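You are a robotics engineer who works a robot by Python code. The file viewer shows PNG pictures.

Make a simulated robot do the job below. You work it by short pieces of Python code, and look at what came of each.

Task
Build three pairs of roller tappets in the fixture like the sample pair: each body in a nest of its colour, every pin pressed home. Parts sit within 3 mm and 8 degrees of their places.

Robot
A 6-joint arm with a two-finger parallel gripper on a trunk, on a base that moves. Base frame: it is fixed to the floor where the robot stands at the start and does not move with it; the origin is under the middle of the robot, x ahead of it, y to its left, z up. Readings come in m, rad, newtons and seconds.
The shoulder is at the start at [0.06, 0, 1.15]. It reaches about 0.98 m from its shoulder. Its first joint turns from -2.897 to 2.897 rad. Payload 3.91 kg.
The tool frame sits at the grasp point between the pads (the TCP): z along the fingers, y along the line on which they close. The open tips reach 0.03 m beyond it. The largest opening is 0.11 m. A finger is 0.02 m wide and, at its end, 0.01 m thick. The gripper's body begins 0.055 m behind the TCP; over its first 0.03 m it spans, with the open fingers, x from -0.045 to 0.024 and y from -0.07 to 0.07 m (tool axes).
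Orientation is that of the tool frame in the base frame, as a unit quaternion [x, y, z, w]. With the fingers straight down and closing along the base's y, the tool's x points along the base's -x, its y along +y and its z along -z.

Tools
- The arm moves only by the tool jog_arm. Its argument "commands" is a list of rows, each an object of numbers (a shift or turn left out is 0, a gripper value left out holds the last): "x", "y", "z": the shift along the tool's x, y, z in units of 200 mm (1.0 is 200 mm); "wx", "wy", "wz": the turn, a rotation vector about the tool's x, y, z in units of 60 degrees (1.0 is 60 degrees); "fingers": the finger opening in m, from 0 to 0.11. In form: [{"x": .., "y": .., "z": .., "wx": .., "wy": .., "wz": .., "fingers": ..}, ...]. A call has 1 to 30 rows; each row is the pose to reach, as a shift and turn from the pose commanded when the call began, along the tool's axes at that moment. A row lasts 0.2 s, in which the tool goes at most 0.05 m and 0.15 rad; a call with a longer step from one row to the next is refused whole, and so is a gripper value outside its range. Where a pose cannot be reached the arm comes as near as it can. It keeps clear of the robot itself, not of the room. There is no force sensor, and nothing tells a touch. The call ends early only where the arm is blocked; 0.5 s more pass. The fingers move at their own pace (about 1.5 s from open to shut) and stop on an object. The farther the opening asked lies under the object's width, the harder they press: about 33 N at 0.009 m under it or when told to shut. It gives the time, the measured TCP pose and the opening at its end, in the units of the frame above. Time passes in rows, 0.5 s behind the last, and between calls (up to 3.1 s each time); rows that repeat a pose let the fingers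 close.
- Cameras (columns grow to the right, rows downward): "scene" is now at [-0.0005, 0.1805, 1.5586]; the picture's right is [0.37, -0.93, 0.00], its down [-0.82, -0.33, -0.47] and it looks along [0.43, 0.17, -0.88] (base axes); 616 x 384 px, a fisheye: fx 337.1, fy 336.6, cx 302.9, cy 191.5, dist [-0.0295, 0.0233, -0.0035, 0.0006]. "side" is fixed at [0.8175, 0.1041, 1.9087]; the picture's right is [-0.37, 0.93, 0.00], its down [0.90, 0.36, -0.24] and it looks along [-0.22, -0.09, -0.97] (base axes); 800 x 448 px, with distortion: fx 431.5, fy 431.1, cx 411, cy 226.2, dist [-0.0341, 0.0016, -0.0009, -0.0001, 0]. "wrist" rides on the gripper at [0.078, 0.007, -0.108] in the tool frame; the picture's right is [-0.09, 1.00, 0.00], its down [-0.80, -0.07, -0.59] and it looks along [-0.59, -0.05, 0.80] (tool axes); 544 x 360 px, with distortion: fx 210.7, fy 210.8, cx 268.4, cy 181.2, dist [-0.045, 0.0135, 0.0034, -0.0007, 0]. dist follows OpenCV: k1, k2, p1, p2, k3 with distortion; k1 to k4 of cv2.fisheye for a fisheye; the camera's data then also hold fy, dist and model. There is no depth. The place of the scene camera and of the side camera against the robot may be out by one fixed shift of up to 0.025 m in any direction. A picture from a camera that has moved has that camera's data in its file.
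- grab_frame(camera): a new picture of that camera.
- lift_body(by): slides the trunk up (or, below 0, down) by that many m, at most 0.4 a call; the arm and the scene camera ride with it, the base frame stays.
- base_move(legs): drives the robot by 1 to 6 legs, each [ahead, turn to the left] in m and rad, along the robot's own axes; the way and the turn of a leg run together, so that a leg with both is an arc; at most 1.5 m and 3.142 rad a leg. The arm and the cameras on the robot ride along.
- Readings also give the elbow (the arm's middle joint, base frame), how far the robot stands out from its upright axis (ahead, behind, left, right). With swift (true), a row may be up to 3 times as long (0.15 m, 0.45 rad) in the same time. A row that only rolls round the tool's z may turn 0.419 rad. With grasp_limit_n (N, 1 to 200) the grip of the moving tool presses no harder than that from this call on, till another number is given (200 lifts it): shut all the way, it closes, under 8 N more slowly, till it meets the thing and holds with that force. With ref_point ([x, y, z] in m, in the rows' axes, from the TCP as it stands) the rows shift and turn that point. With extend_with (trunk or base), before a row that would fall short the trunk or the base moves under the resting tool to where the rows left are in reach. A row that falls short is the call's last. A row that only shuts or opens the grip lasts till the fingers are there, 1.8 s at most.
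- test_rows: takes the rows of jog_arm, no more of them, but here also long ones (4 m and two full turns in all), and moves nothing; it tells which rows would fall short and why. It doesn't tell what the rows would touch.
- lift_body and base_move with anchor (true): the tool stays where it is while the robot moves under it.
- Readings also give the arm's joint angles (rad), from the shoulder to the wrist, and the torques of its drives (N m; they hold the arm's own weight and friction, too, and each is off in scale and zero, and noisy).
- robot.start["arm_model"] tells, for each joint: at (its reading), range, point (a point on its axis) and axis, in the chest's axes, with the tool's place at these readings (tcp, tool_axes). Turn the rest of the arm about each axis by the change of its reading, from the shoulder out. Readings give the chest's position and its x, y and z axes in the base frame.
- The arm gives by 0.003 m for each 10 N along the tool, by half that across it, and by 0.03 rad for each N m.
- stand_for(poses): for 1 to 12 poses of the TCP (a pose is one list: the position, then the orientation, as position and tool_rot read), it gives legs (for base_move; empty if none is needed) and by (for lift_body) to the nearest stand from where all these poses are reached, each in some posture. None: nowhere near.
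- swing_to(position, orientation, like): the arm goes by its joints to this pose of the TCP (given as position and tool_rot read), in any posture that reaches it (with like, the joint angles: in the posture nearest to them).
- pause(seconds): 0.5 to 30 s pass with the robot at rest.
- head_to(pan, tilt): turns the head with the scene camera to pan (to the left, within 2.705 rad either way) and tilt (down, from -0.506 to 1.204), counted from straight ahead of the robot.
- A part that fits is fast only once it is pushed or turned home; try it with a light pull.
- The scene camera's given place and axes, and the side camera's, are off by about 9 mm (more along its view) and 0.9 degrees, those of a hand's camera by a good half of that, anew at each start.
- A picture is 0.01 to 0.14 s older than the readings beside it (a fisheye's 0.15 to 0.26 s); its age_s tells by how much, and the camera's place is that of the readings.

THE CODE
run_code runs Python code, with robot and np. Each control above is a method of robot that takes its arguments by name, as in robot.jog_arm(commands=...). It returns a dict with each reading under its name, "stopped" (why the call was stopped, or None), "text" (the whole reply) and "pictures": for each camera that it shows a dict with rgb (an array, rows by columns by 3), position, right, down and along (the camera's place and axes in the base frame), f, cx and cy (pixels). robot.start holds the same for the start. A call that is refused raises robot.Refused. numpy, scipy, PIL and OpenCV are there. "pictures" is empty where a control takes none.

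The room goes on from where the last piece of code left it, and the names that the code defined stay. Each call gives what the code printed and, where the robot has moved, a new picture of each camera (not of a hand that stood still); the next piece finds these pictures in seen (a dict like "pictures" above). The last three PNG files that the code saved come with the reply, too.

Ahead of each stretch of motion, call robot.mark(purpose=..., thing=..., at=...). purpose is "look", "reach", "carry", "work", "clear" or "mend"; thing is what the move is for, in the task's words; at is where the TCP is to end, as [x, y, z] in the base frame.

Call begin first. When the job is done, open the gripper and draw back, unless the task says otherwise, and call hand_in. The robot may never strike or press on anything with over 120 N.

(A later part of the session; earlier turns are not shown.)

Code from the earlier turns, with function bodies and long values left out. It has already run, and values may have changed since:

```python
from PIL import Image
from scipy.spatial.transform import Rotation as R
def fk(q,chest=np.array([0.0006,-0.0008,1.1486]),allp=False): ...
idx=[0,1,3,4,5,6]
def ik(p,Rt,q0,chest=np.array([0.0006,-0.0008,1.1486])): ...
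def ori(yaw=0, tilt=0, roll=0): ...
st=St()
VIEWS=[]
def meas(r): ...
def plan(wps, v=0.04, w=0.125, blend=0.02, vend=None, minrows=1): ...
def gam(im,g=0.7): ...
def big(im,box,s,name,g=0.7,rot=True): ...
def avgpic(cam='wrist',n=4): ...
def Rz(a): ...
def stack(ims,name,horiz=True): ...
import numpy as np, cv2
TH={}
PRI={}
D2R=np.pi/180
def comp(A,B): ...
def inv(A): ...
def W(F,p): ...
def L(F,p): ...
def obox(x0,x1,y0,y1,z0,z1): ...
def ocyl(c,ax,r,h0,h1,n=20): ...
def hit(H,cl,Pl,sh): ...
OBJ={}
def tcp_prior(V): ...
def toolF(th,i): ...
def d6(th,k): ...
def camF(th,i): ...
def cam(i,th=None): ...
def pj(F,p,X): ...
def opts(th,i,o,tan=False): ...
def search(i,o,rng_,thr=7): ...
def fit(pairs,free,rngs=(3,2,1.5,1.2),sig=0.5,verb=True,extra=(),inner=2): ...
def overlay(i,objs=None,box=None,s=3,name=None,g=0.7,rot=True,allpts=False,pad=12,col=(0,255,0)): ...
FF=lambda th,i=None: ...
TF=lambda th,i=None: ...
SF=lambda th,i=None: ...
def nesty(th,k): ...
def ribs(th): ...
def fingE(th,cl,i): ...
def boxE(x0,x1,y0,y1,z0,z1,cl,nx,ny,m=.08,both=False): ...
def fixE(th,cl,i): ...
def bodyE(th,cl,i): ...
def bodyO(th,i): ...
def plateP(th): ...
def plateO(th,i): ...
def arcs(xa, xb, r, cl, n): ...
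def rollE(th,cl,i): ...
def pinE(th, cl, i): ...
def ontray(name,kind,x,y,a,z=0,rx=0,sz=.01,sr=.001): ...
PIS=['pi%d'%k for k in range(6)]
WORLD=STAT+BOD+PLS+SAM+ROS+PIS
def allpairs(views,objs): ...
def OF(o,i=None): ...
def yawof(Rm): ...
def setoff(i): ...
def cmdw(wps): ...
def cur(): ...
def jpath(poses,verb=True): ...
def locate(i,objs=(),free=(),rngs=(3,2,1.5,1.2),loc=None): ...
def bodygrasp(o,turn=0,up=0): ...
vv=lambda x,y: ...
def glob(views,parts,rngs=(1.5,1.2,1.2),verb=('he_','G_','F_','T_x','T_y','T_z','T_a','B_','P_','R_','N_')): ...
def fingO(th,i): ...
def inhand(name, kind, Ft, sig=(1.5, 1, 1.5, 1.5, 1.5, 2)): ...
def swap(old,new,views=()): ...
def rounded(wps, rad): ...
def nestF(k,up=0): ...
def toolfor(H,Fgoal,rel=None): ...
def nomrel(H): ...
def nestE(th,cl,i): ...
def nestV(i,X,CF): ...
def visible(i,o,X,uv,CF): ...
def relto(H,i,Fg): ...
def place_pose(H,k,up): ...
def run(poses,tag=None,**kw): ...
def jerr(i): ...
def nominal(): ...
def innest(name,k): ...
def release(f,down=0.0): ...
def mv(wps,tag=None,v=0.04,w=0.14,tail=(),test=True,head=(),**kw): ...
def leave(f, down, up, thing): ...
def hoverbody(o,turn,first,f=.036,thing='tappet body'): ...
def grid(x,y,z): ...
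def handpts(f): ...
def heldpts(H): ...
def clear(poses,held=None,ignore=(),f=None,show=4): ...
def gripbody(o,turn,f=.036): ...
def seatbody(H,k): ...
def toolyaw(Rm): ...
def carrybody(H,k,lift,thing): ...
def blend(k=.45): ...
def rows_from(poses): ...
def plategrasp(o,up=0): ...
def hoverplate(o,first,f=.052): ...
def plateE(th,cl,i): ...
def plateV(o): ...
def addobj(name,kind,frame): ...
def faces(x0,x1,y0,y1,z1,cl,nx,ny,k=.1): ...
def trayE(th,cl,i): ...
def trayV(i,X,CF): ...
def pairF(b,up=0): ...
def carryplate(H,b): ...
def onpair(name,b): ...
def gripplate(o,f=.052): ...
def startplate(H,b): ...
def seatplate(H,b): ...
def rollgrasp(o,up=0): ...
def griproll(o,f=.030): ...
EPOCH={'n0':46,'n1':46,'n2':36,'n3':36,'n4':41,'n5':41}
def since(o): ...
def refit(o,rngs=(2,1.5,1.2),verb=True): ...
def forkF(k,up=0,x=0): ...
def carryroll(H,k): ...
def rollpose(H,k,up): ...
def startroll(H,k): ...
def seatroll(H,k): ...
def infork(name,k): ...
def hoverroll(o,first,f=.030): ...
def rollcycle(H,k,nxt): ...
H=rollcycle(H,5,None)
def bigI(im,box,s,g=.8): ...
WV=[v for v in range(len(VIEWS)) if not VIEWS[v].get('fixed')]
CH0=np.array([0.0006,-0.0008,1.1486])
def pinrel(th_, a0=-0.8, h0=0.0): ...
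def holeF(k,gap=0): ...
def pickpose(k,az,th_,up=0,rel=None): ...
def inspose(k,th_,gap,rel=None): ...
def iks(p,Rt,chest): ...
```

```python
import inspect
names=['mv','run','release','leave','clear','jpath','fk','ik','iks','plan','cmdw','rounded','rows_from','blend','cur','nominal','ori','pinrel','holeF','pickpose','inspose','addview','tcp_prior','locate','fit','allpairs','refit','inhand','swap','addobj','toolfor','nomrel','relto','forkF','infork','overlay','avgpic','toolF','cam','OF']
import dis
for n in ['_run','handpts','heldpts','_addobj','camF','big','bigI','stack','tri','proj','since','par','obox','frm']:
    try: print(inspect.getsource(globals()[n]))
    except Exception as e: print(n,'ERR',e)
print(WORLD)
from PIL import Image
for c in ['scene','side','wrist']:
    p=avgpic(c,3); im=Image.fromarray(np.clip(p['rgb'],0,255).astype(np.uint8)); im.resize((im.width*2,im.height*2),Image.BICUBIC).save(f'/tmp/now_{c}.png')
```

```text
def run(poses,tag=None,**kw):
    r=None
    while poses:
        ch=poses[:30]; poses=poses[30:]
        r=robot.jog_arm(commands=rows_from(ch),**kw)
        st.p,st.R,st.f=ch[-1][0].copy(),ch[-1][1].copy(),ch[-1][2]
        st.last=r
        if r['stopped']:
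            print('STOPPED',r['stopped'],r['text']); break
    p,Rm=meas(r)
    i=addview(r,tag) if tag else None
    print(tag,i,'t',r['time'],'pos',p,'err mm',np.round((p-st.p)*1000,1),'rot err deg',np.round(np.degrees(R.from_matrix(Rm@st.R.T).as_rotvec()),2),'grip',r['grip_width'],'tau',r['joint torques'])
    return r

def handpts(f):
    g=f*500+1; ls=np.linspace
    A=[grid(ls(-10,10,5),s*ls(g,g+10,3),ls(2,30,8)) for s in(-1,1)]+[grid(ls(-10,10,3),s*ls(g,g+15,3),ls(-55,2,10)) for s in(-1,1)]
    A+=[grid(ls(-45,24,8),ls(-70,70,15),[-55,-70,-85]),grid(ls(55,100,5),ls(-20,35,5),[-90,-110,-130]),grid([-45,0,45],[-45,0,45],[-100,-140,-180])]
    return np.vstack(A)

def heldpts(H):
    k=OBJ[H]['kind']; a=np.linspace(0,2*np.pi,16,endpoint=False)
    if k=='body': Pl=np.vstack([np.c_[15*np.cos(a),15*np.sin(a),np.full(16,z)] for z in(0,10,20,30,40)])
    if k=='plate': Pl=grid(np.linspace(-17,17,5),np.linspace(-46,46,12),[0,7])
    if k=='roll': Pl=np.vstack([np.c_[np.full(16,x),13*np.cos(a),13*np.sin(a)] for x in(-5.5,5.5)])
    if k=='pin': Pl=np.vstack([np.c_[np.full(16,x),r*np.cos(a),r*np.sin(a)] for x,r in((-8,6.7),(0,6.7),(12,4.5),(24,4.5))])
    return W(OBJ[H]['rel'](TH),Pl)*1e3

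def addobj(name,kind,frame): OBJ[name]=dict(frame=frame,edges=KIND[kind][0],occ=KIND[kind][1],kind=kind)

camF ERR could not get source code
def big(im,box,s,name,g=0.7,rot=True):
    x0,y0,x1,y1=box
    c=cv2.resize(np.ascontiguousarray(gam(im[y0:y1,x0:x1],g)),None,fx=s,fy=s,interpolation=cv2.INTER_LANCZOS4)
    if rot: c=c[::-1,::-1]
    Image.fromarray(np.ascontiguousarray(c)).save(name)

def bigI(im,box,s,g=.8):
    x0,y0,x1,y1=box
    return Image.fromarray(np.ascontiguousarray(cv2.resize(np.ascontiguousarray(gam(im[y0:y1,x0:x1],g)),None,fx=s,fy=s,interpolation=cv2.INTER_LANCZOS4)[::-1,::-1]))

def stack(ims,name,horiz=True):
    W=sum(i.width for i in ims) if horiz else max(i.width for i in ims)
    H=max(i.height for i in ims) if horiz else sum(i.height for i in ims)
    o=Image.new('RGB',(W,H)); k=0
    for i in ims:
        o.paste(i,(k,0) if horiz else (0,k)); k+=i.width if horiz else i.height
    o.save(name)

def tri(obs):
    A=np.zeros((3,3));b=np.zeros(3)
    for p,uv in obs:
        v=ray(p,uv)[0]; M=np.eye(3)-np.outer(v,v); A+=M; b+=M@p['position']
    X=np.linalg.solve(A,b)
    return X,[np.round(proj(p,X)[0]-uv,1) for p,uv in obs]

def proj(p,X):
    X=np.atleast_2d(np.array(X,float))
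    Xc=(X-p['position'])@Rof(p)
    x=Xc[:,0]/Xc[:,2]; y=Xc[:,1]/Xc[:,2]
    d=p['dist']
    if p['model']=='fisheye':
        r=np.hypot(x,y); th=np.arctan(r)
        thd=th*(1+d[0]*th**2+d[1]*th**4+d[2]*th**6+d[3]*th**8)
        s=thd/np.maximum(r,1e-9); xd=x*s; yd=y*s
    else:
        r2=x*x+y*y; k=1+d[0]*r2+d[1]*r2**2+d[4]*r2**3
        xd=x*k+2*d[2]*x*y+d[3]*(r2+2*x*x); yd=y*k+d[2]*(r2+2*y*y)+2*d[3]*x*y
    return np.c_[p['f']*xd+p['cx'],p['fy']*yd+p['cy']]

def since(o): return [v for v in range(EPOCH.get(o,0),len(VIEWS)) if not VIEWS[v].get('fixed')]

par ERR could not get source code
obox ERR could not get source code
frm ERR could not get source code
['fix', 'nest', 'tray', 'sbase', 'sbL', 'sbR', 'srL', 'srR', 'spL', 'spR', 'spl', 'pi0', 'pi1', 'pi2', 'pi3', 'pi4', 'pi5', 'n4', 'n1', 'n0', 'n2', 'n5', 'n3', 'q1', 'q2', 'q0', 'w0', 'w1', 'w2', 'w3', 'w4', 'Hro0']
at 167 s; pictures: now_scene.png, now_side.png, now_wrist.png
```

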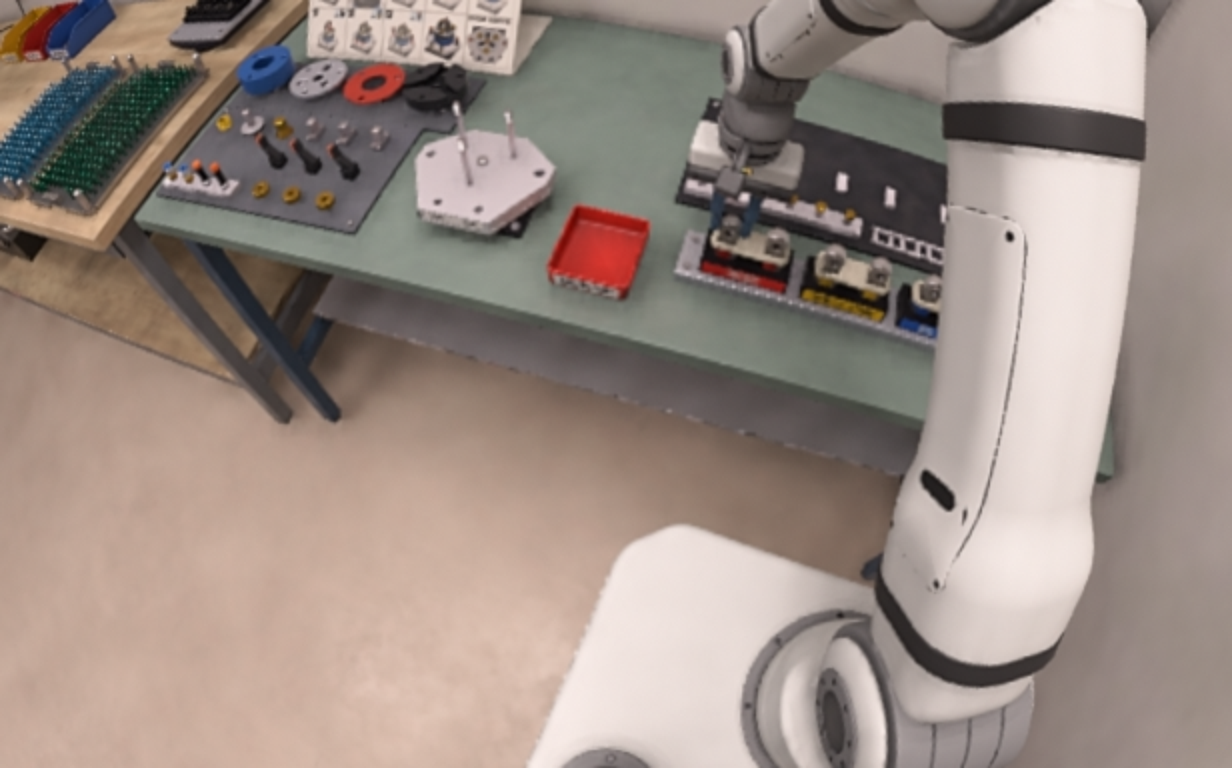

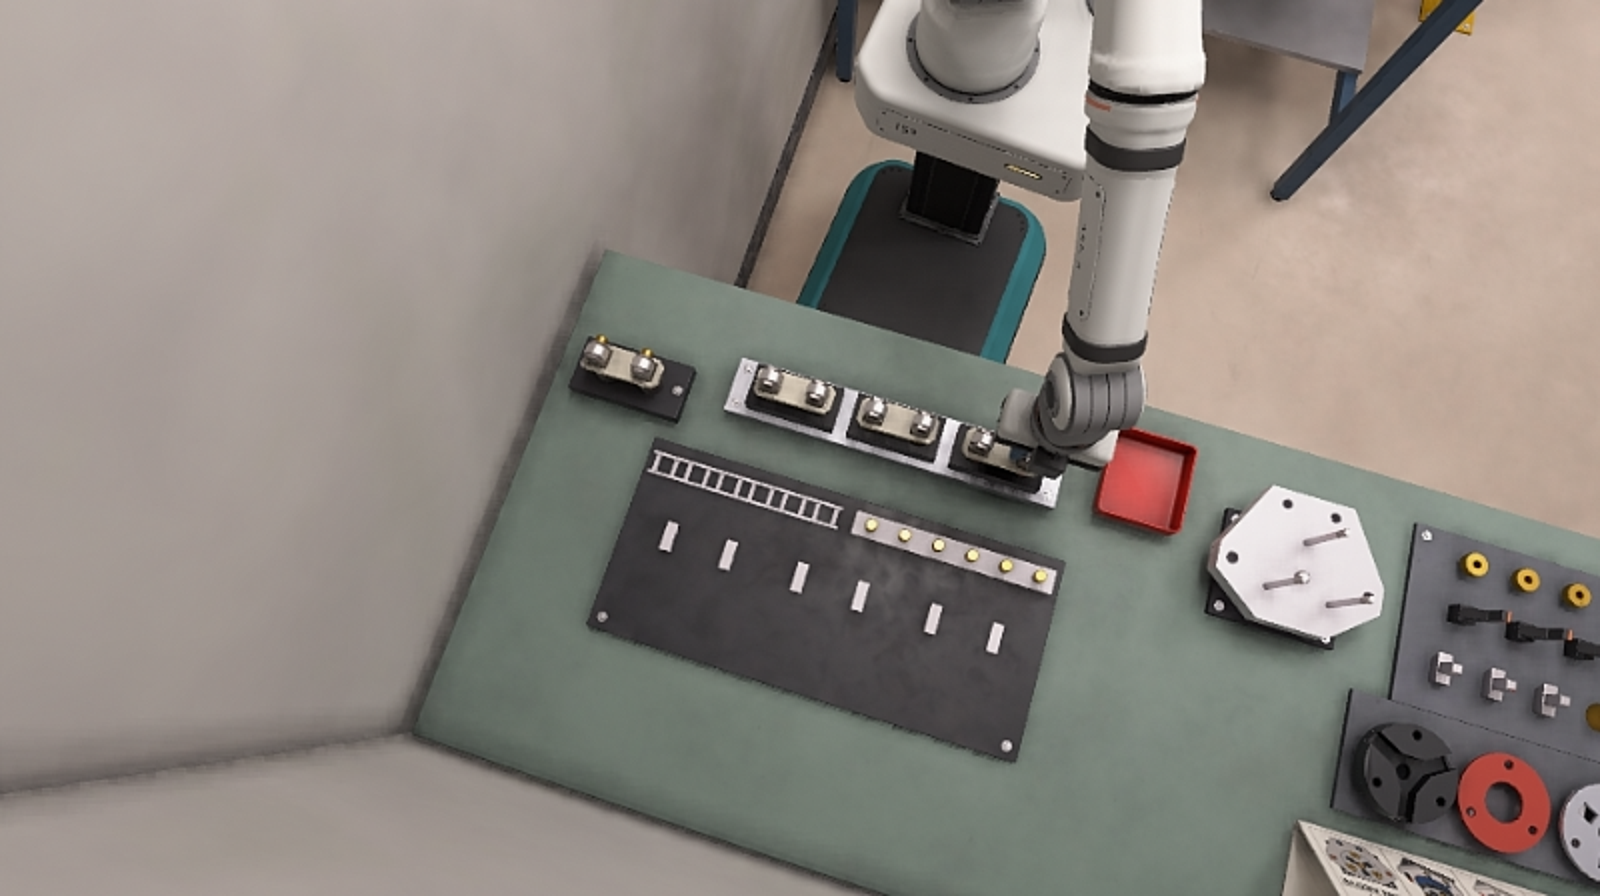

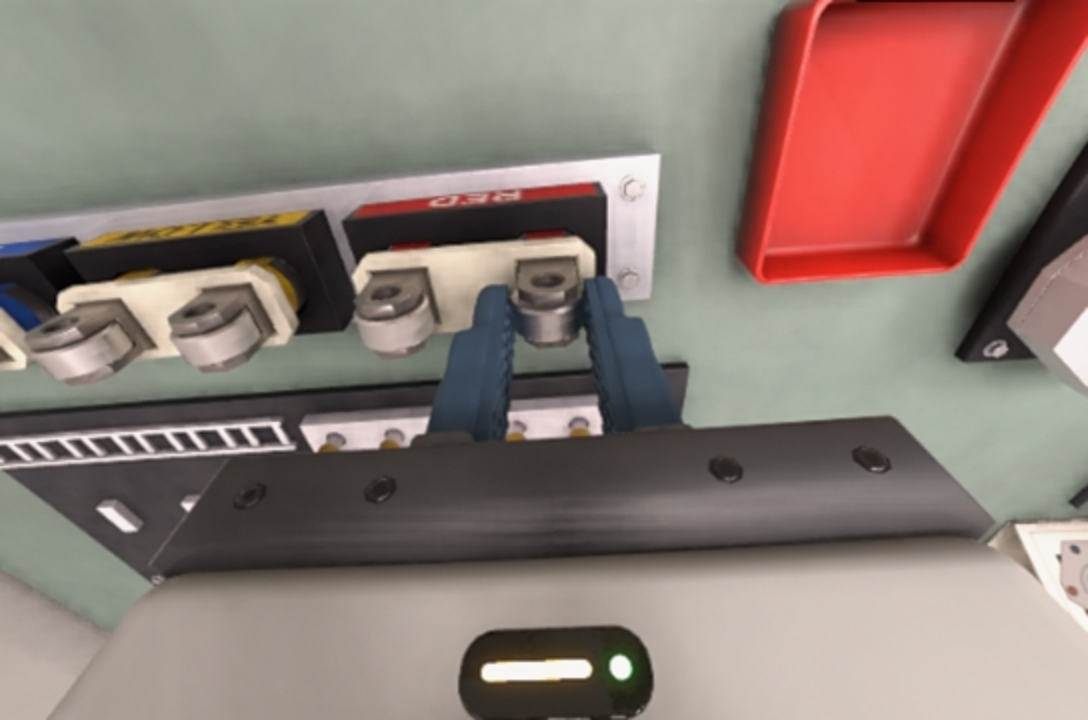

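```python
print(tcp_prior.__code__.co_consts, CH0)
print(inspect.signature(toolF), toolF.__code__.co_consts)
def slerpR(A,B,t): return A@R.from_rotvec(R.from_matrix(A.T@B).as_rotvec()*t).as_matrix()
def sstep(t): t=np.clip(t,0,1); return t*t*(3-2*t)
def bez(P,u):
    P=[np.array(p,float) for p in P]
    while len(P)>1: P=[a*(1-u)+b*u for a,b in zip(P[:-1],P[1:])]
    return P[0]
REL=pinrel(45)
def pinpath(k,n,az,N=24,gap=32):
    p0,R0=pickpose(k,az,45,16); p1,R1=inspose(n,45,gap)
    a=p0+R0@REL[1]; b=p1+R1@REL[1]; ax=holeF(n)[0][:,0]
    out=[]
    for u in np.linspace(0,1,N):
        c=bez([a,a+[0,0,.11],b-ax*.035+[0,0,.13],b-ax*.05+[0,0,.0],b],u); Rm=slerpR(R0,R1,sstep((u-.02)/.85))
        out.append((c-Rm@REL[1],Rm))
    return out
for dz in(-.2,-.24,-.28,-.32):
  ch=CH0+[0,0,dz]
  for az in(-55,-70,-85,-100):
    s=''
    for k in(0,2,5):
        P=pinpath(k,k,az); q=np.array([0,.5,0,1.45,.8,1.3,1.2]); Q=[];w=0
        for p,Rm in P: q,e=ik(p,Rm,q,ch); Q.append(q); w=max(w,e)
        Q=np.array(Q)[:,idx]
        s+=' | k%d e%.4f j4max %.2f j4min %.2f j6 %.2f..%.2f len %.1f'%(k,w,Q[:,2].max(),Q[:,2].min(),Q[:,4].min(),Q[:,4].max(),np.abs(np.diff(Q,axis=0)).sum())
    print(dz,az,s)
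```

```text
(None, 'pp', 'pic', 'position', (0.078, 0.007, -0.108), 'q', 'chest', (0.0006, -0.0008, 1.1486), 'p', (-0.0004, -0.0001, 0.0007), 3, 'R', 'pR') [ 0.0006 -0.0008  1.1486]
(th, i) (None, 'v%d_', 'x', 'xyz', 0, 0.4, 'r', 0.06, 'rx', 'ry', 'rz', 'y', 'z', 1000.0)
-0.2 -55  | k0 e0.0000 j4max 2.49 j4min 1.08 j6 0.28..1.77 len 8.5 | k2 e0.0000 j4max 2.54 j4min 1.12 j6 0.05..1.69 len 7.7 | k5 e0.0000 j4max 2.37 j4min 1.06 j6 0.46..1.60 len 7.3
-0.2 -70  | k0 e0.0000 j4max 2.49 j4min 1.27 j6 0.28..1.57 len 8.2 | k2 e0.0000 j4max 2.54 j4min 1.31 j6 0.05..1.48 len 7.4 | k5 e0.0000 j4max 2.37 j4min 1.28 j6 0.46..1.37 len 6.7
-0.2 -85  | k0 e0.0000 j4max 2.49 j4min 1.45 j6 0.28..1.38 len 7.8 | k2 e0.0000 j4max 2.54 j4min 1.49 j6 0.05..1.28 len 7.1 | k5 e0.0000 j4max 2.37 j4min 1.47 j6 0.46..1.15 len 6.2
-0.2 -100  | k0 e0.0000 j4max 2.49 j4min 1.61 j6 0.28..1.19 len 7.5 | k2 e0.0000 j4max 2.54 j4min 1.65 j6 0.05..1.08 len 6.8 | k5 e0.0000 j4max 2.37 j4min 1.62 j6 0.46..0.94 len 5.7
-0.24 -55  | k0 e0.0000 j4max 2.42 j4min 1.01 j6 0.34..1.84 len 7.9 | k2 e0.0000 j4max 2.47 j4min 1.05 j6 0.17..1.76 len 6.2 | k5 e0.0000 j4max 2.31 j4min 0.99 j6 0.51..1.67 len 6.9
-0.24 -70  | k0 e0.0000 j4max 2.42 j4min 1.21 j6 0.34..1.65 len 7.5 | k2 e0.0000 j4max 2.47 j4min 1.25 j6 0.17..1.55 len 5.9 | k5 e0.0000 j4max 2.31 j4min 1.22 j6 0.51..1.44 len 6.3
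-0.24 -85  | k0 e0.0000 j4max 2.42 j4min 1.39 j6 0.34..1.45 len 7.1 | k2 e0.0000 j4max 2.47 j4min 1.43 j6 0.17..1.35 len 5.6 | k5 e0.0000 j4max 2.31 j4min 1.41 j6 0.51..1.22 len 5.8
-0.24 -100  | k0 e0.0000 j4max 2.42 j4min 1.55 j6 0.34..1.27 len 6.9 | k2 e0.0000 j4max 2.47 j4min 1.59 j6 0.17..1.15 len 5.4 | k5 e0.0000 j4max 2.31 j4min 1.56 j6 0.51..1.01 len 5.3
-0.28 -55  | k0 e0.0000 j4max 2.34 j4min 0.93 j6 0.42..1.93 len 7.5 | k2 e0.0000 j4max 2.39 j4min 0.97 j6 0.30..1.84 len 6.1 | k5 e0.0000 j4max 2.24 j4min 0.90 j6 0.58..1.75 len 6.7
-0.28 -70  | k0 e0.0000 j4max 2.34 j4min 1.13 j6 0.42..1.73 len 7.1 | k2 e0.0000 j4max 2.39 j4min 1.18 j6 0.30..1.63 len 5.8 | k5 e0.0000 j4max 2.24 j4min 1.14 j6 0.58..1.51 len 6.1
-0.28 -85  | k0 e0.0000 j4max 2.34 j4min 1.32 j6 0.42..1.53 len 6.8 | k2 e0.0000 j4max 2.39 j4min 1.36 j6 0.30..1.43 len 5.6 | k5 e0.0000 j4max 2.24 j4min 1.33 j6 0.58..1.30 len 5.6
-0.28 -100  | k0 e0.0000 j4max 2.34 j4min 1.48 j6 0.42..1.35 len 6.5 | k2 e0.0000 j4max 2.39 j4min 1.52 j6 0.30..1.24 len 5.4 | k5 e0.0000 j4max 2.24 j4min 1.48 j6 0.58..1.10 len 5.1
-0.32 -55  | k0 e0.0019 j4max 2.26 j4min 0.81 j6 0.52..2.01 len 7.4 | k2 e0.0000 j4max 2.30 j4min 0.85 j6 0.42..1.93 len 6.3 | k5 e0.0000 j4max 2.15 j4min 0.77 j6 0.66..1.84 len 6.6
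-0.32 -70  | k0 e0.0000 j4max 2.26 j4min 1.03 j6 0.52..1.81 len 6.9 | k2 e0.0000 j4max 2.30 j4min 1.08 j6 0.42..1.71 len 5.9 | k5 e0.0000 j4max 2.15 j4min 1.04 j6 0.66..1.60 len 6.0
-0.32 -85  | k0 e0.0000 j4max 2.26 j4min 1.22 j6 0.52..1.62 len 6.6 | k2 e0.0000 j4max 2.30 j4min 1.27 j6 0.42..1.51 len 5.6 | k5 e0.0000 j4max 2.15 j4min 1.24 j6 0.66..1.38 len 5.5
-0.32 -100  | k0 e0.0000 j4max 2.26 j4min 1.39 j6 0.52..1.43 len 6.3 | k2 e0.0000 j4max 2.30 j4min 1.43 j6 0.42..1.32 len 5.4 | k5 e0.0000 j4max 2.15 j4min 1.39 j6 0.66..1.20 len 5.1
at 167 s; pictures: none, as the robot has not moved
```

```python
AZ=-85
def q4(Rm): return R.from_matrix(Rm).as_quat().tolist()
ps=[pickpose(k,AZ,45,0) for k in(0,5)]+[inspose(k,45,g) for k in(0,2,3,5) for g in(0,45)]
r=robot.stand_for(poses=[list(p)+q4(Rm) for p,Rm in ps]); print(r['text'])
ph,Rh=pickpose(0,AZ,45,45)
q=np.array(st.last['joint angles'])
for dz in np.linspace(0,-.3,7):
    q,e=ik(ph,Rh,q,CH0+[0,0,dz]); print(round(dz,2),np.round(q,2),round(e,5))
Rc,pc=cur()
wps=rounded([(pc+[0,0,.05],Rc,.030),(ph+[0,0,.05],slerpR(Rc,Rh,.85),.026),(ph,Rh,.026)],[.015,.03])
keep=st.f; st.f=.030
pl=plan(cmdw(wps),.04,.14); jpath(pl); clear(pl,ignore=('Hro0',)); print(robot.test_rows(commands=rows_from(pl))['text']); st.f=keep
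```

```text
legs: []
by: -0.2
0.0 [0.1  0.87 0.   1.54 0.89 1.12 0.82] 0.0
-0.05 [0.1  0.79 0.   1.54 0.86 1.17 0.89] 0.0
-0.1 [0.1  0.71 0.   1.52 0.83 1.23 0.97] 0.0
-0.15 [0.1  0.65 0.   1.48 0.81 1.3  1.04] 0.0
-0.2 [0.1  0.6  0.   1.43 0.79 1.37 1.12] 0.0
-0.25 [0.1  0.56 0.   1.36 0.78 1.45 1.2 ] 0.0
-0.3 [0.1  0.53 0.   1.26 0.77 1.54 1.28] 0.0
rows 15 ik err 0.0000 end [0.1  0.87 0.   1.54 0.89 1.11 0.82] max step [0.06 0.05 0.   0.04 0.09 0.08 0.06]
clear 15 [(('hand', 'n5'), (5.6, 0)), (('hand', 'w4'), (16.7, 0)), (('hand', 'n4'), (19.4, 0)), (('hand', 'q2'), (19.6, 0))]
every row is in reach
at 167 s; pictures: scene, wrist, side
```

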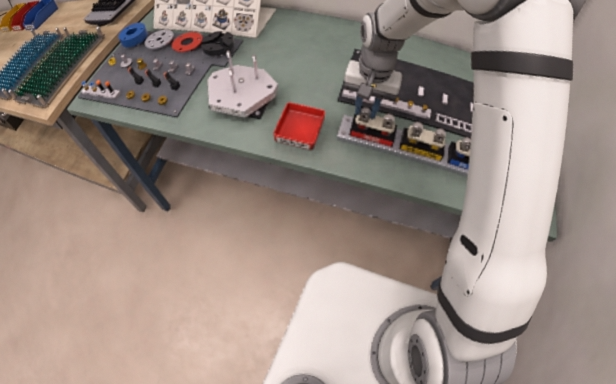

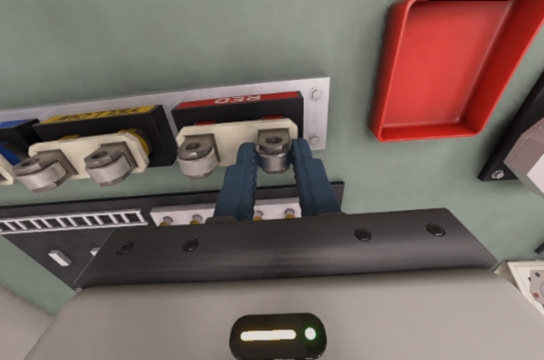

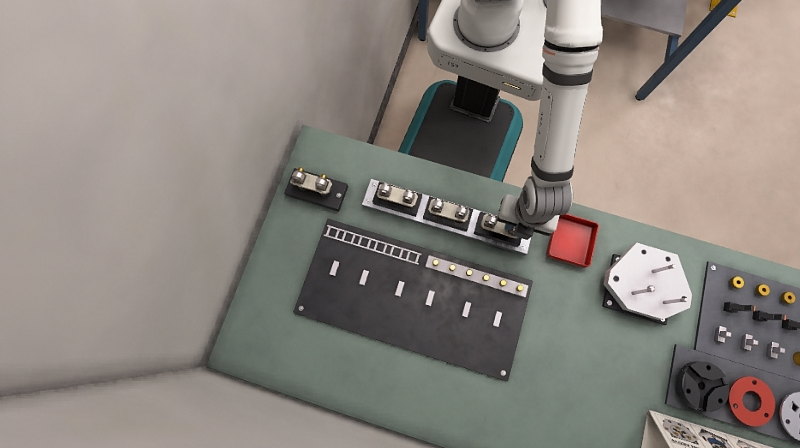

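```python
infork('w5',5); swap(H,'w5')
first=leave(.030,0,.05,'roller'); nominal()
robot.mark(purpose='reach',thing='pin',at=pickpose(0,AZ,45,0)[0].tolist())
Rc=first[1]
r=mv(rounded([first,(ph+[0,0,.05],slerpR(Rc,Rh,.85),.026),(ph,Rh,.026)],[.015,.03]))
r=robot.lift_body(by=-0.29,anchor=True); print(r['text'])
st.last=r
```

```text
None None t 167.9 pos [0.5179 0.2364 0.9874] err mm [-1.1 -1.4 -0.1] rot err deg [0.11 0.23 0.1 ] grip 0.0296 tau [0.82, -19.09, 0.28, -5.86, 0.0, -0.16, -0.1]
None None t 171.4 pos [0.6489 0.086  0.9838] err mm [-2.5 -0.3  0.6] rot err deg [-0.14 -0.08  0.06] grip 0.0257 tau [0.56, -22.47, -0.29, -6.6, 0.55, 0.49, -0.03]
time: 176.2
position: [0.6489, 0.0861, 0.9848]
tool_rot: [0.625, 0.681, 0.257, -0.282]
grip_width: 0.0257
joint angles: [0.096, 0.538, 0.0, 1.285, 0.768, 1.52, 1.267]
joint torques: [0.39, -20.02, 0.23, -7.89, 0.86, 0.03, -0.17]
elbow: [0.295, -0.0248, 1.1847]
trunk travel left (down, up): [-0.285, 0.325]
robot x, y, heading: [-0.0003, -0.0028, 0.001]
stands out: [0.713, 0.26, 0.267, 0.263]
chest position: [0.0003, -0.0001, 0.8615]
chest axes: [[1.0, 0.0001, -0.0002], [-0.0001, 1.0, 0.0], [0.0002, 0.0, 1.0]]
head pan, tilt: [0.382, 1.084]
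at 176 s; pictures: scene, wrist, side
```

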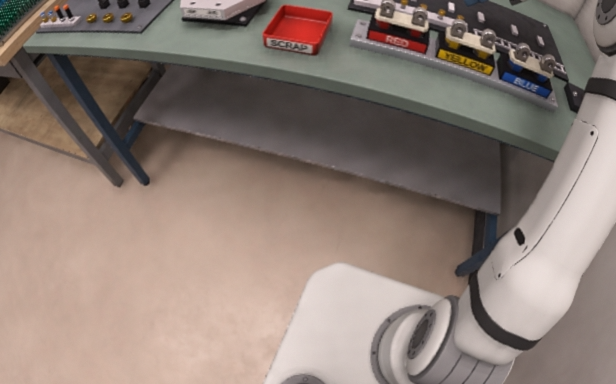

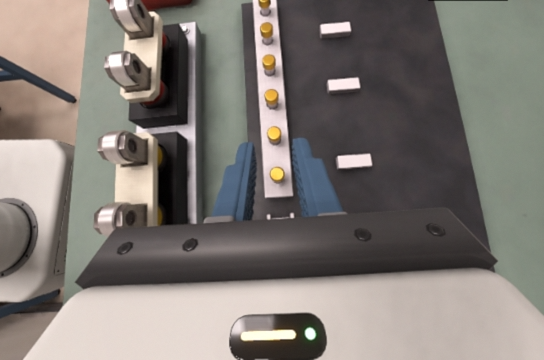

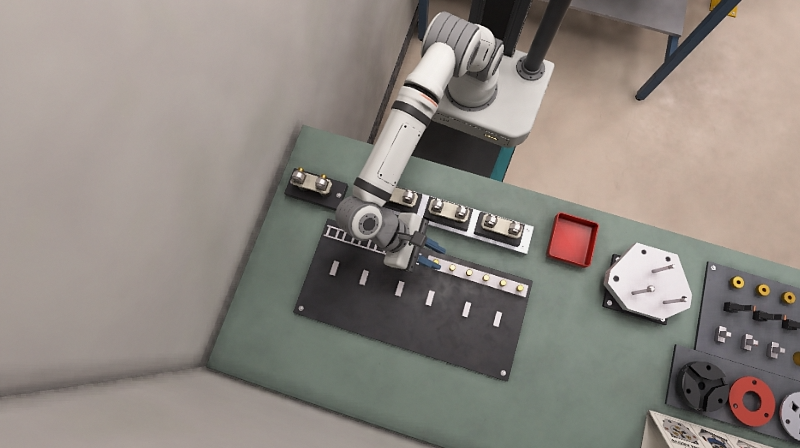

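```python
CH=CH0+[0,0,-0.2889]
fk.__defaults__=(CH,False); ik.__defaults__=(CH,)
def addview(r,tag,pic=None):
    pic=avgpic(n=4)
    p,Rm=meas(r)
    VIEWS.append(dict(tag=tag,pic=pic,p=p,R=Rm,g=r['grip_width'],q=r['joint angles'],cp=st.p.copy(),cR=st.R.copy(),tau=r['joint torques'],chest=CH.copy(),chr=r['chest position']))
    return len(VIEWS)-1
i=addview(st.last,'hover pi0'); VIEWS[i]['objs']=list(WORLD)+['fing']
print(i, fk(st.last['joint angles'])[0], st.last['position'], st.p)
locate(i)
print({k:round(v,2) for k,v in TH.items() if k.startswith('pi') or k.startswith('P_')})
overlay(i,box=(80,0,380,260),s=4,name='/tmp/o.png')
```

```text
76 [0.65   0.0853 0.9831] [0.6489, 0.0861, 0.9848] [0.6514 0.0863 0.9832]
n 244 med|r| 0.10
v76_rx=0.00(0.04)  v76_ry=-0.07(0.04)  v76_rz=-0.01(0.03)  v76_x=0.63(0.12)  v76_y=0.05(0.13)  v76_z=-0.05(0.14)
cmd-act [ 1.66  0.54 -1.19] [ 0.13 -0.06  0.03]
{'P_l': np.float64(46.05), 'P_w': np.float64(17.11), 'P_t': np.float64(6.8), 'P_c': np.float64(5.98), 'P_hx': np.float64(11.62), 'P_hy': np.float64(10.87), 'pi0_x': np.float64(0.02), 'pi0_y': np.float64(-0.05), 'pi0_z': np.float64(0.0), 'pi1_x': np.float64(0.03), 'pi1_y': np.float64(-0.01), 'pi1_z': np.float64(-0.02), 'pi2_x': np.float64(0.04), 'pi2_y': np.float64(0.02), 'pi2_z': np.float64(0.0), 'pi3_x': np.float64(0.01), 'pi3_y': np.float64(-0.01), 'pi3_z': np.float64(0.05), 'pi4_x': np.float64(0.03), 'pi4_y': np.float64(-0.01), 'pi4_z': np.float64(0.02), 'pi5_x': np.float64(-0.03), 'pi5_y': np.float64(-0.03), 'pi5_z': np.float64(-0.06), 'P_tx': 12.3, 'P_ty': 11.6, 'P_hz': 3.0}
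at 176 s; pictures: o.png
```

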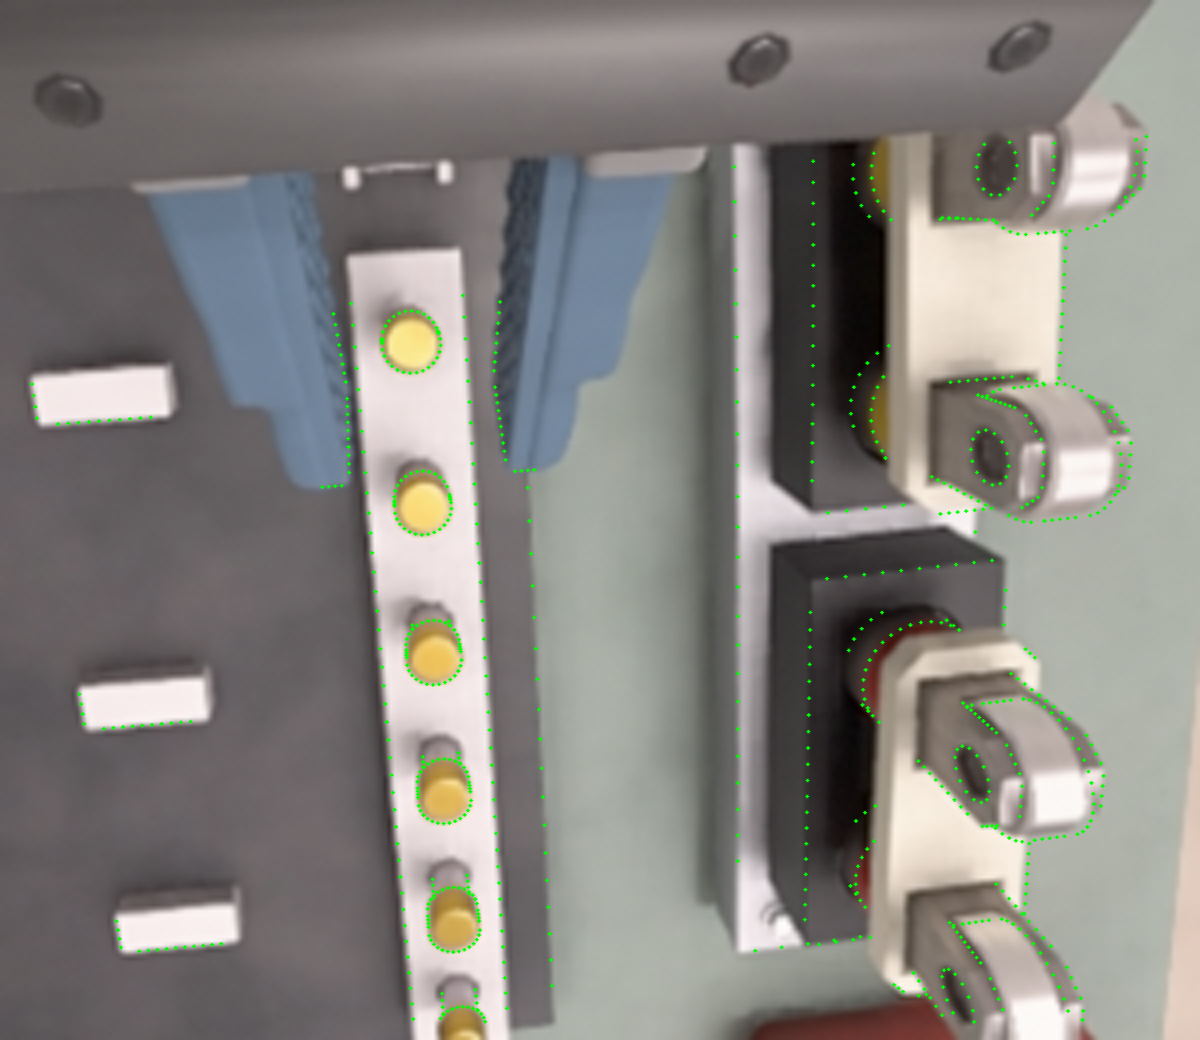

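```python
PINS=['pi%d'%k for k in range(6)]
fit(allpairs([i],PINS[:4]),['pi0_*','pi1_*','pi2_*','pi3_*'],rngs=(1.5,1.2))
print({k:round(float(v),2) for k,v in TH.items() if k[0] in 'NR' and k[1]=='_'})
REL=pinrel(45,-1.0,0)
st.dp=st.dp*.6+np.array([1.3,.3,-.6])*.4e-3; st.dR=R.from_rotvec(R.from_matrix(st.dR).as_rotvec()*.5).as_matrix()
pg,Rg=pickpose(0,AZ,45,0,REL)
clear(plan(cmdw([(pg,Rg,.026)]),.02))
r=mv([(pg,Rg,.026)],'at pi0',v=.018)
i=len(VIEWS)-1; locate(i)
def pinintool(o,i):
    Fp=OF(o,i); Ft=toolF(TH,i); U=L(Fp,W(Ft,[-10,0,30.])); 
    return np.round(U,2)
Ft=toolF(TH,i); print('corner U minus head underside (base axes, mm)',np.round((W(Ft,[-10,0,30.])-OF('pi0')[1])*1e3,2))
overlay(i,box=(180,60,380,240),s=6,name='/tmp/o.png')
```

```text
n 149 med|r| 0.19
pi0_x=-0.05(0.15)  pi0_y=0.12(0.18)  pi0_z=0.00(0.10)  pi1_x=-0.12(0.12)  pi1_y=0.27(0.19)  pi1_z=0.00(0.10)  pi2_x=0.01(0.13)  pi2_y=0.00(0.20)  pi2_z=0.00(0.10)  pi3_x=0.09(0.12)  pi3_y=-0.05(0.20)  pi3_z=-0.00(0.10)
{'R_r': 12.92, 'R_w': 5.31, 'R_b': 5.05, 'N_r': 6.82, 'N_h': 7.13, 'N_s': 4.99, 'N_l': 21.5}
clear 4 [(('hand', 'pi0'), (7.1, 2)), (('hand', 'tray'), (12.0, 3)), (('hand', 'pi1'), (22.6, 3)), (('hand', 'trayfloor'), (22.8, 3))]
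at pi0 77 t 177.3 pos [0.6501 0.086  0.9384] err mm [-1.7 -0.6  0.8] rot err deg [-0.22  0.16 -0.05] grip 0.0257 tau [0.22, -19.87, 0.23, -8.15, 0.71, 0.08, -0.07]
n 176 med|r| 0.11
v77_rx=0.02(0.04)  v77_ry=-0.03(0.03)  v77_rz=0.01(0.03)  v77_x=-0.05(0.09)  v77_y=0.14(0.10)  v77_z=0.02(0.10)
cmd-act [ 2.26  1.16 -0.32] [ 0.14 -0.1   0.01]
corner U minus head underside (base axes, mm) [-0.78 -0.75  0.35]
at 177 s; pictures: scene, wrist, side, o.png
```

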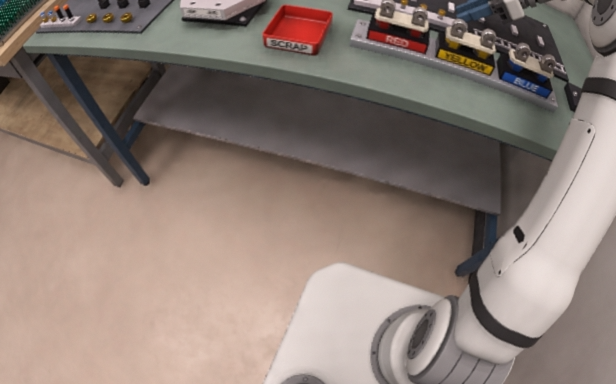

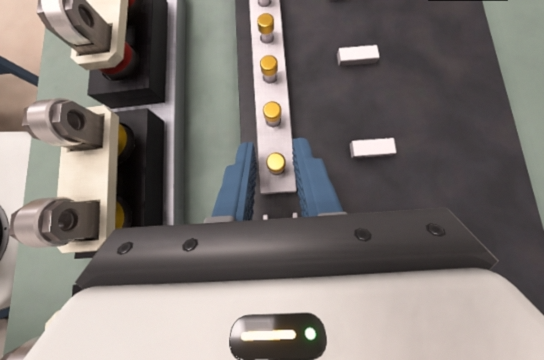

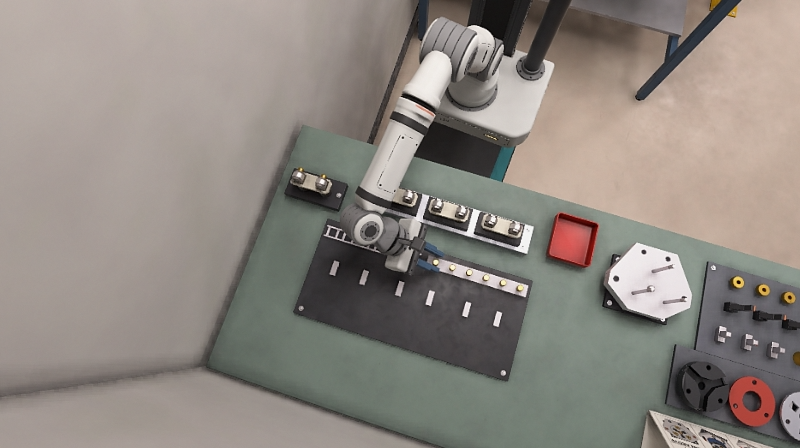

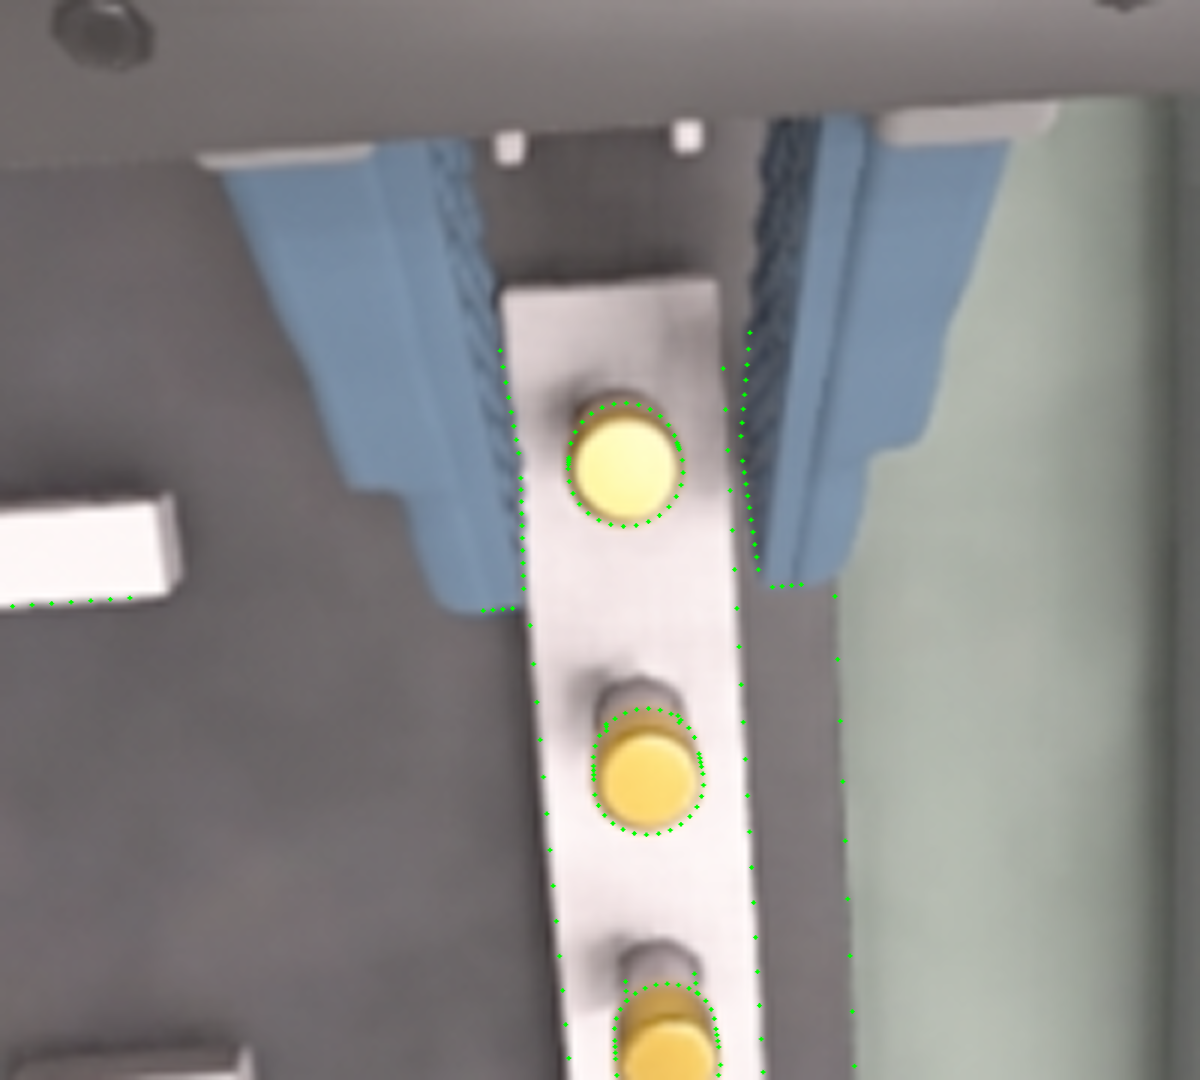

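```python
r=mv([(pg,Rg,.026)],'grip pi0',tail=[0.0],grasp_limit_n=200)
i=len(VIEWS)-1; locate(i)
Ft=toolF(TH,i); print('corner U minus head underside (base axes, mm)',np.round((W(Ft,[-10,0,30.])-OF('pi0')[1])*1e3,2))
overlay(i,box=(220,100,340,210),s=9,name='/tmp/o.png')
big(VIEWS[i]['pic']['rgb'],(220,100,340,210),9,'/tmp/b.png')
```

```text
grip pi0 78 t 178.2 pos [0.6505 0.0859 0.9395] err mm [-2.  -1.4  1.2] rot err deg [-0.29  0.23 -0.04] grip 0.0124 tau [0.43, -20.75, 0.23, -7.71, 0.78, 0.16, -0.13]
n 174 med|r| 0.11
v78_rx=0.02(0.04)  v78_ry=-0.01(0.03)  v78_rz=-0.02(0.03)  v78_x=0.31(0.10)  v78_y=0.17(0.10)  v78_z=0.18(0.10)
cmd-act [ 1.77  1.46 -0.51] [ 0.25 -0.17  0.02]
corner U minus head underside (base axes, mm) [ 0.46 -0.35  1.17]
at 178 s; pictures: scene, wrist, side, o.png, b.png
```

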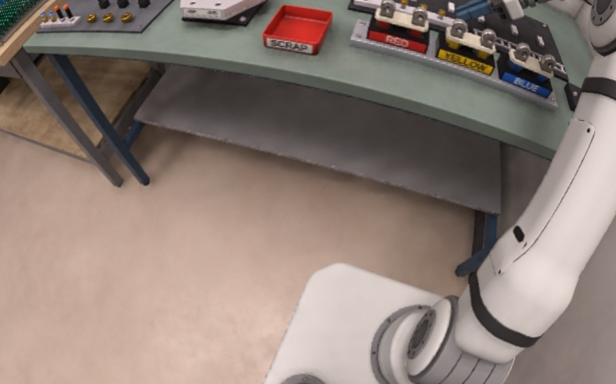

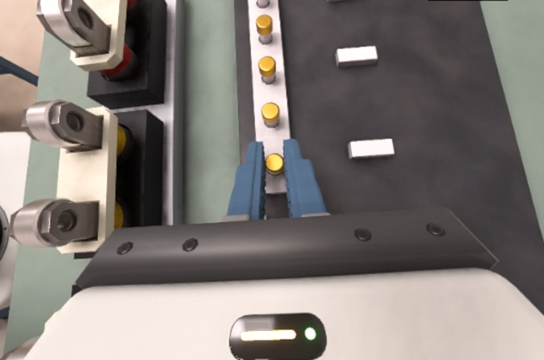

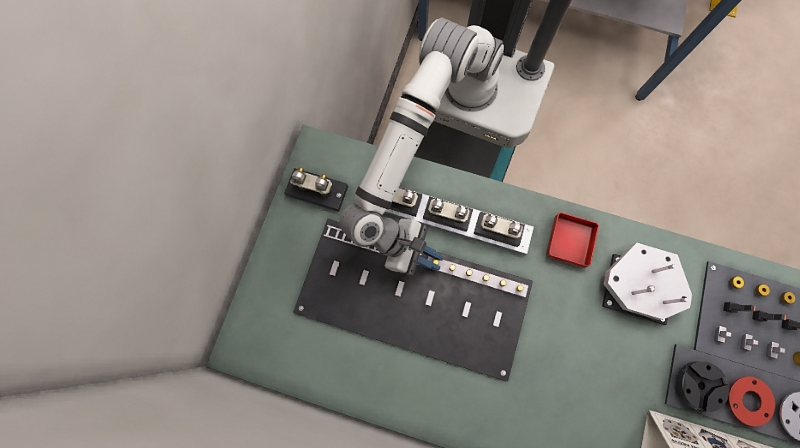

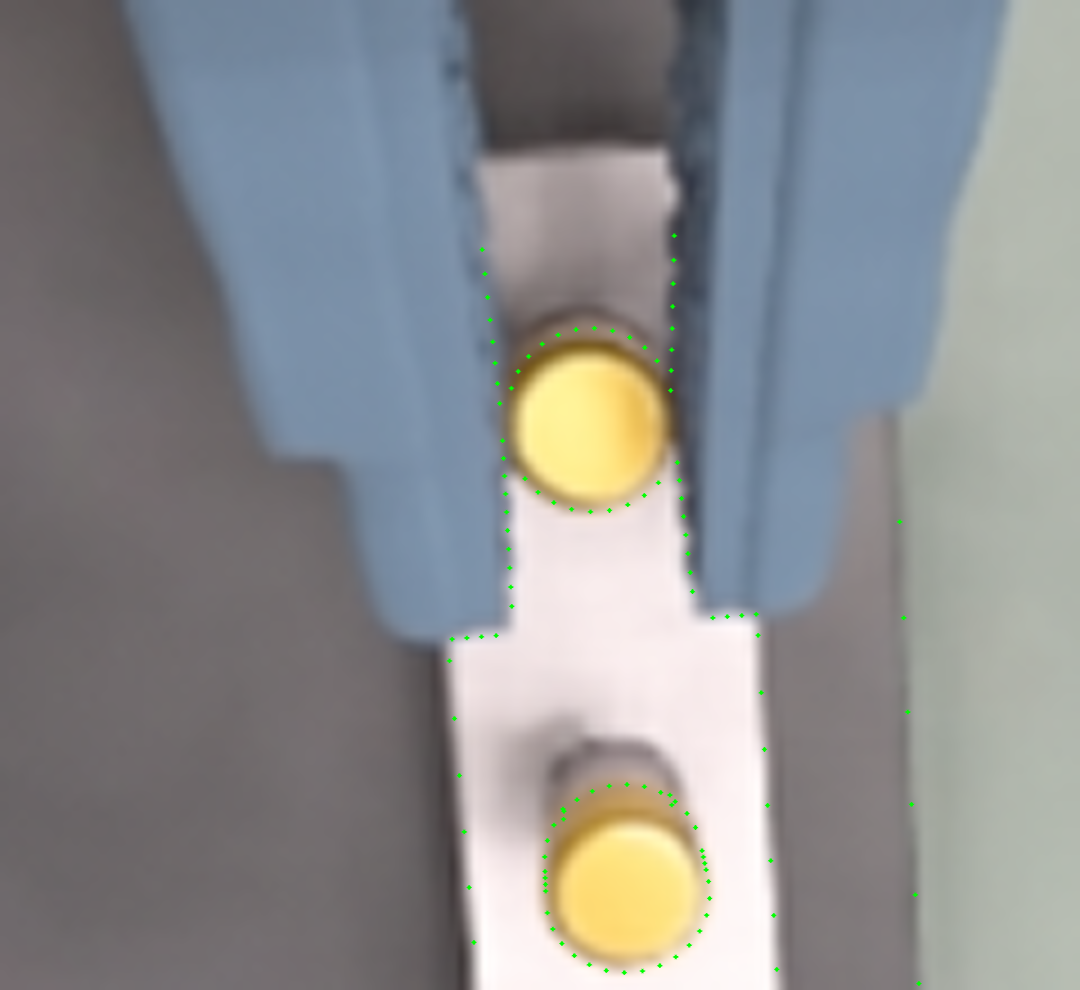

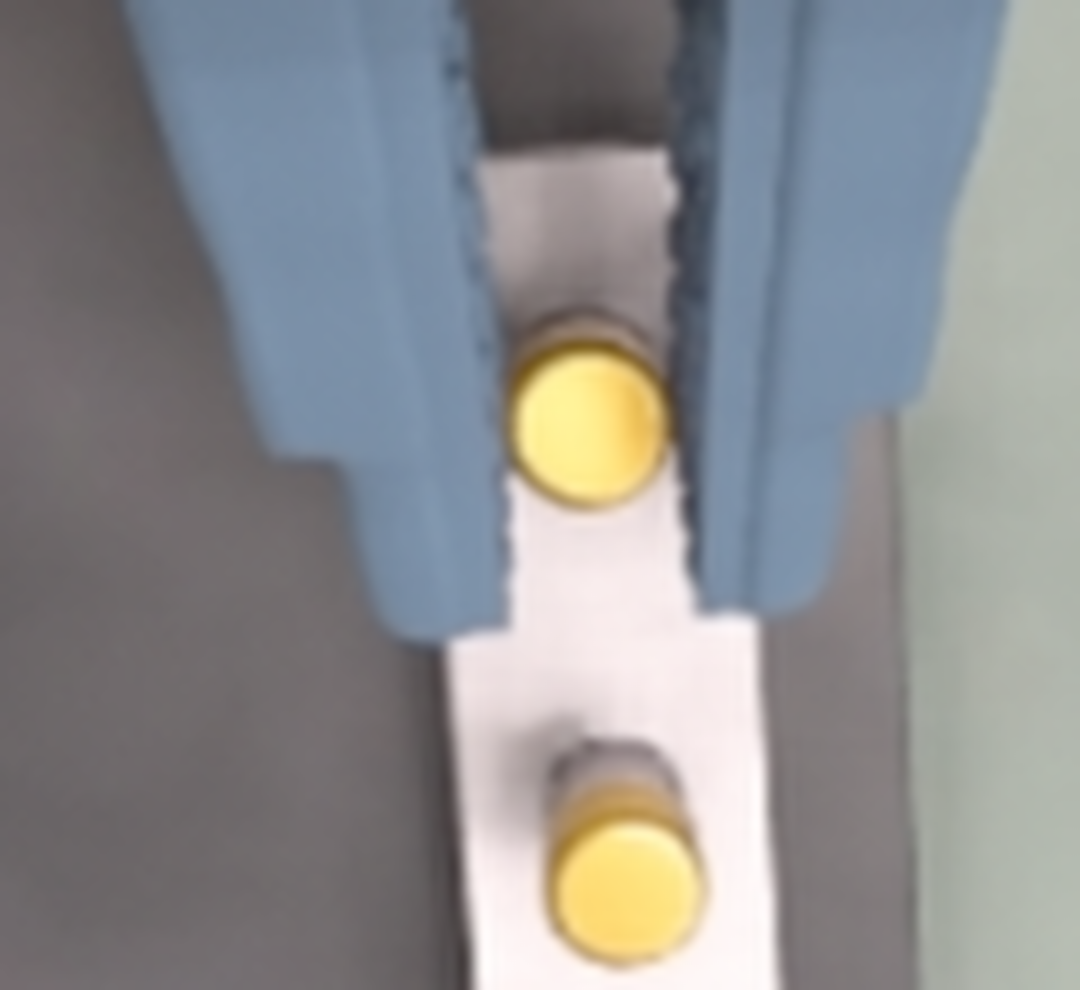

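```python
def takepin(k,i):
    Ft=toolF(TH,i); t=Ft[0].T@(OF('pi%d'%k)[1]-Ft[1]); t[1]=0
    H='Hpi%d'%k; inhand(H,'pin',(REL[0],t),sig=(.3,.3,.5,.05,2,.7)); swap('pi%d'%k,H); EPOCH[H]=len(VIEWS)
    print(H,'rel',np.round(t*1e3,2),'nominal',np.round(REL[1]*1e3,2)); return H
def carrypath(H,n,gap=32,N=22):
    rel=OBJ[H]['rel'](TH); Rc,pc=cur(); p1,R1=inspose(n,45,gap,rel)
    a=pc+Rc@rel[1]+[0,0,.016]; b=p1+R1@rel[1]; ax=holeF(n)[0][:,0]
    out=[(pc+[0,0,.016],Rc,0.0,.014)]
    for u in np.linspace(0,1,N)[1:]:
        c=bez([a,a+[0,0,.12],b-ax*.035+[0,0,.13],b-ax*.05,b],u); Rm=slerpR(Rc,R1,np.clip((u-.0)/.86,0,1)*.6+.4*sstep(u/.86))
        out.append((c-Rm@rel[1],Rm,0.0,.04 if u<.88 else .012))
    return out
H=takepin(0,i)
wps=carrypath(H,0)
pl=plan(cmdw(wps),.04,.14); Q,_=jpath(pl); o=clear(pl,held=H,f=.0124,show=7); print(robot.test_rows(commands=rows_from(pl))['text'])
print(np.round(Q[::2][:,idx],2))
```

```text
Hpi0 rel [-10.55   0.    31.1 ] nominal [-10.71   0.    30.71]
rows 20 ik err 0.0000 end [ 0.31 -0.26  0.    2.31  0.71  0.45 -0.94] max step [0.04 0.07 0.   0.09 0.18 0.11 0.31]
clear 20 [(('held', 'tray'), (-2.4, 0)), (('held', 'trayfloor'), (0.1, 0)), (('held', 'table'), (6.1, 0)), (('held', 'n0'), (7.9, 19)), (('held', 'q0'), (12.0, 19)), (('held', 'w0'), (13.3, 19)), (('hand', 'tray'), (14.4, 0))]
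would fall short: row 17, 18, 19, 20 (row 17: the arm would meet the robot's body; short by 0.016 m and 0.14 rad; another posture of the arm reaches the last pose; with extend_with the robot looks for a place from which the rows are in reach)
[[ 0.1   0.56  1.36  0.78  1.45  1.2 ]
 [ 0.08  0.5   1.29  0.69  1.5   1.18]
 [ 0.09  0.37  1.33  0.55  1.51  1.01]
 [ 0.1   0.23  1.44  0.42  1.44  0.8 ]
 [ 0.12  0.08  1.6   0.32  1.32  0.58]
 [ 0.15 -0.06  1.77  0.26  1.15  0.33]
 [ 0.2  -0.19  1.96  0.25  0.96  0.06]
 [ 0.26 -0.29  2.14  0.34  0.74 -0.3 ]
 [ 0.33 -0.32  2.31  0.62  0.51 -0.85]
 [ 0.32 -0.27  2.31  0.71  0.45 -0.95]]
at 178 s; pictures: scene, wrist, side
```

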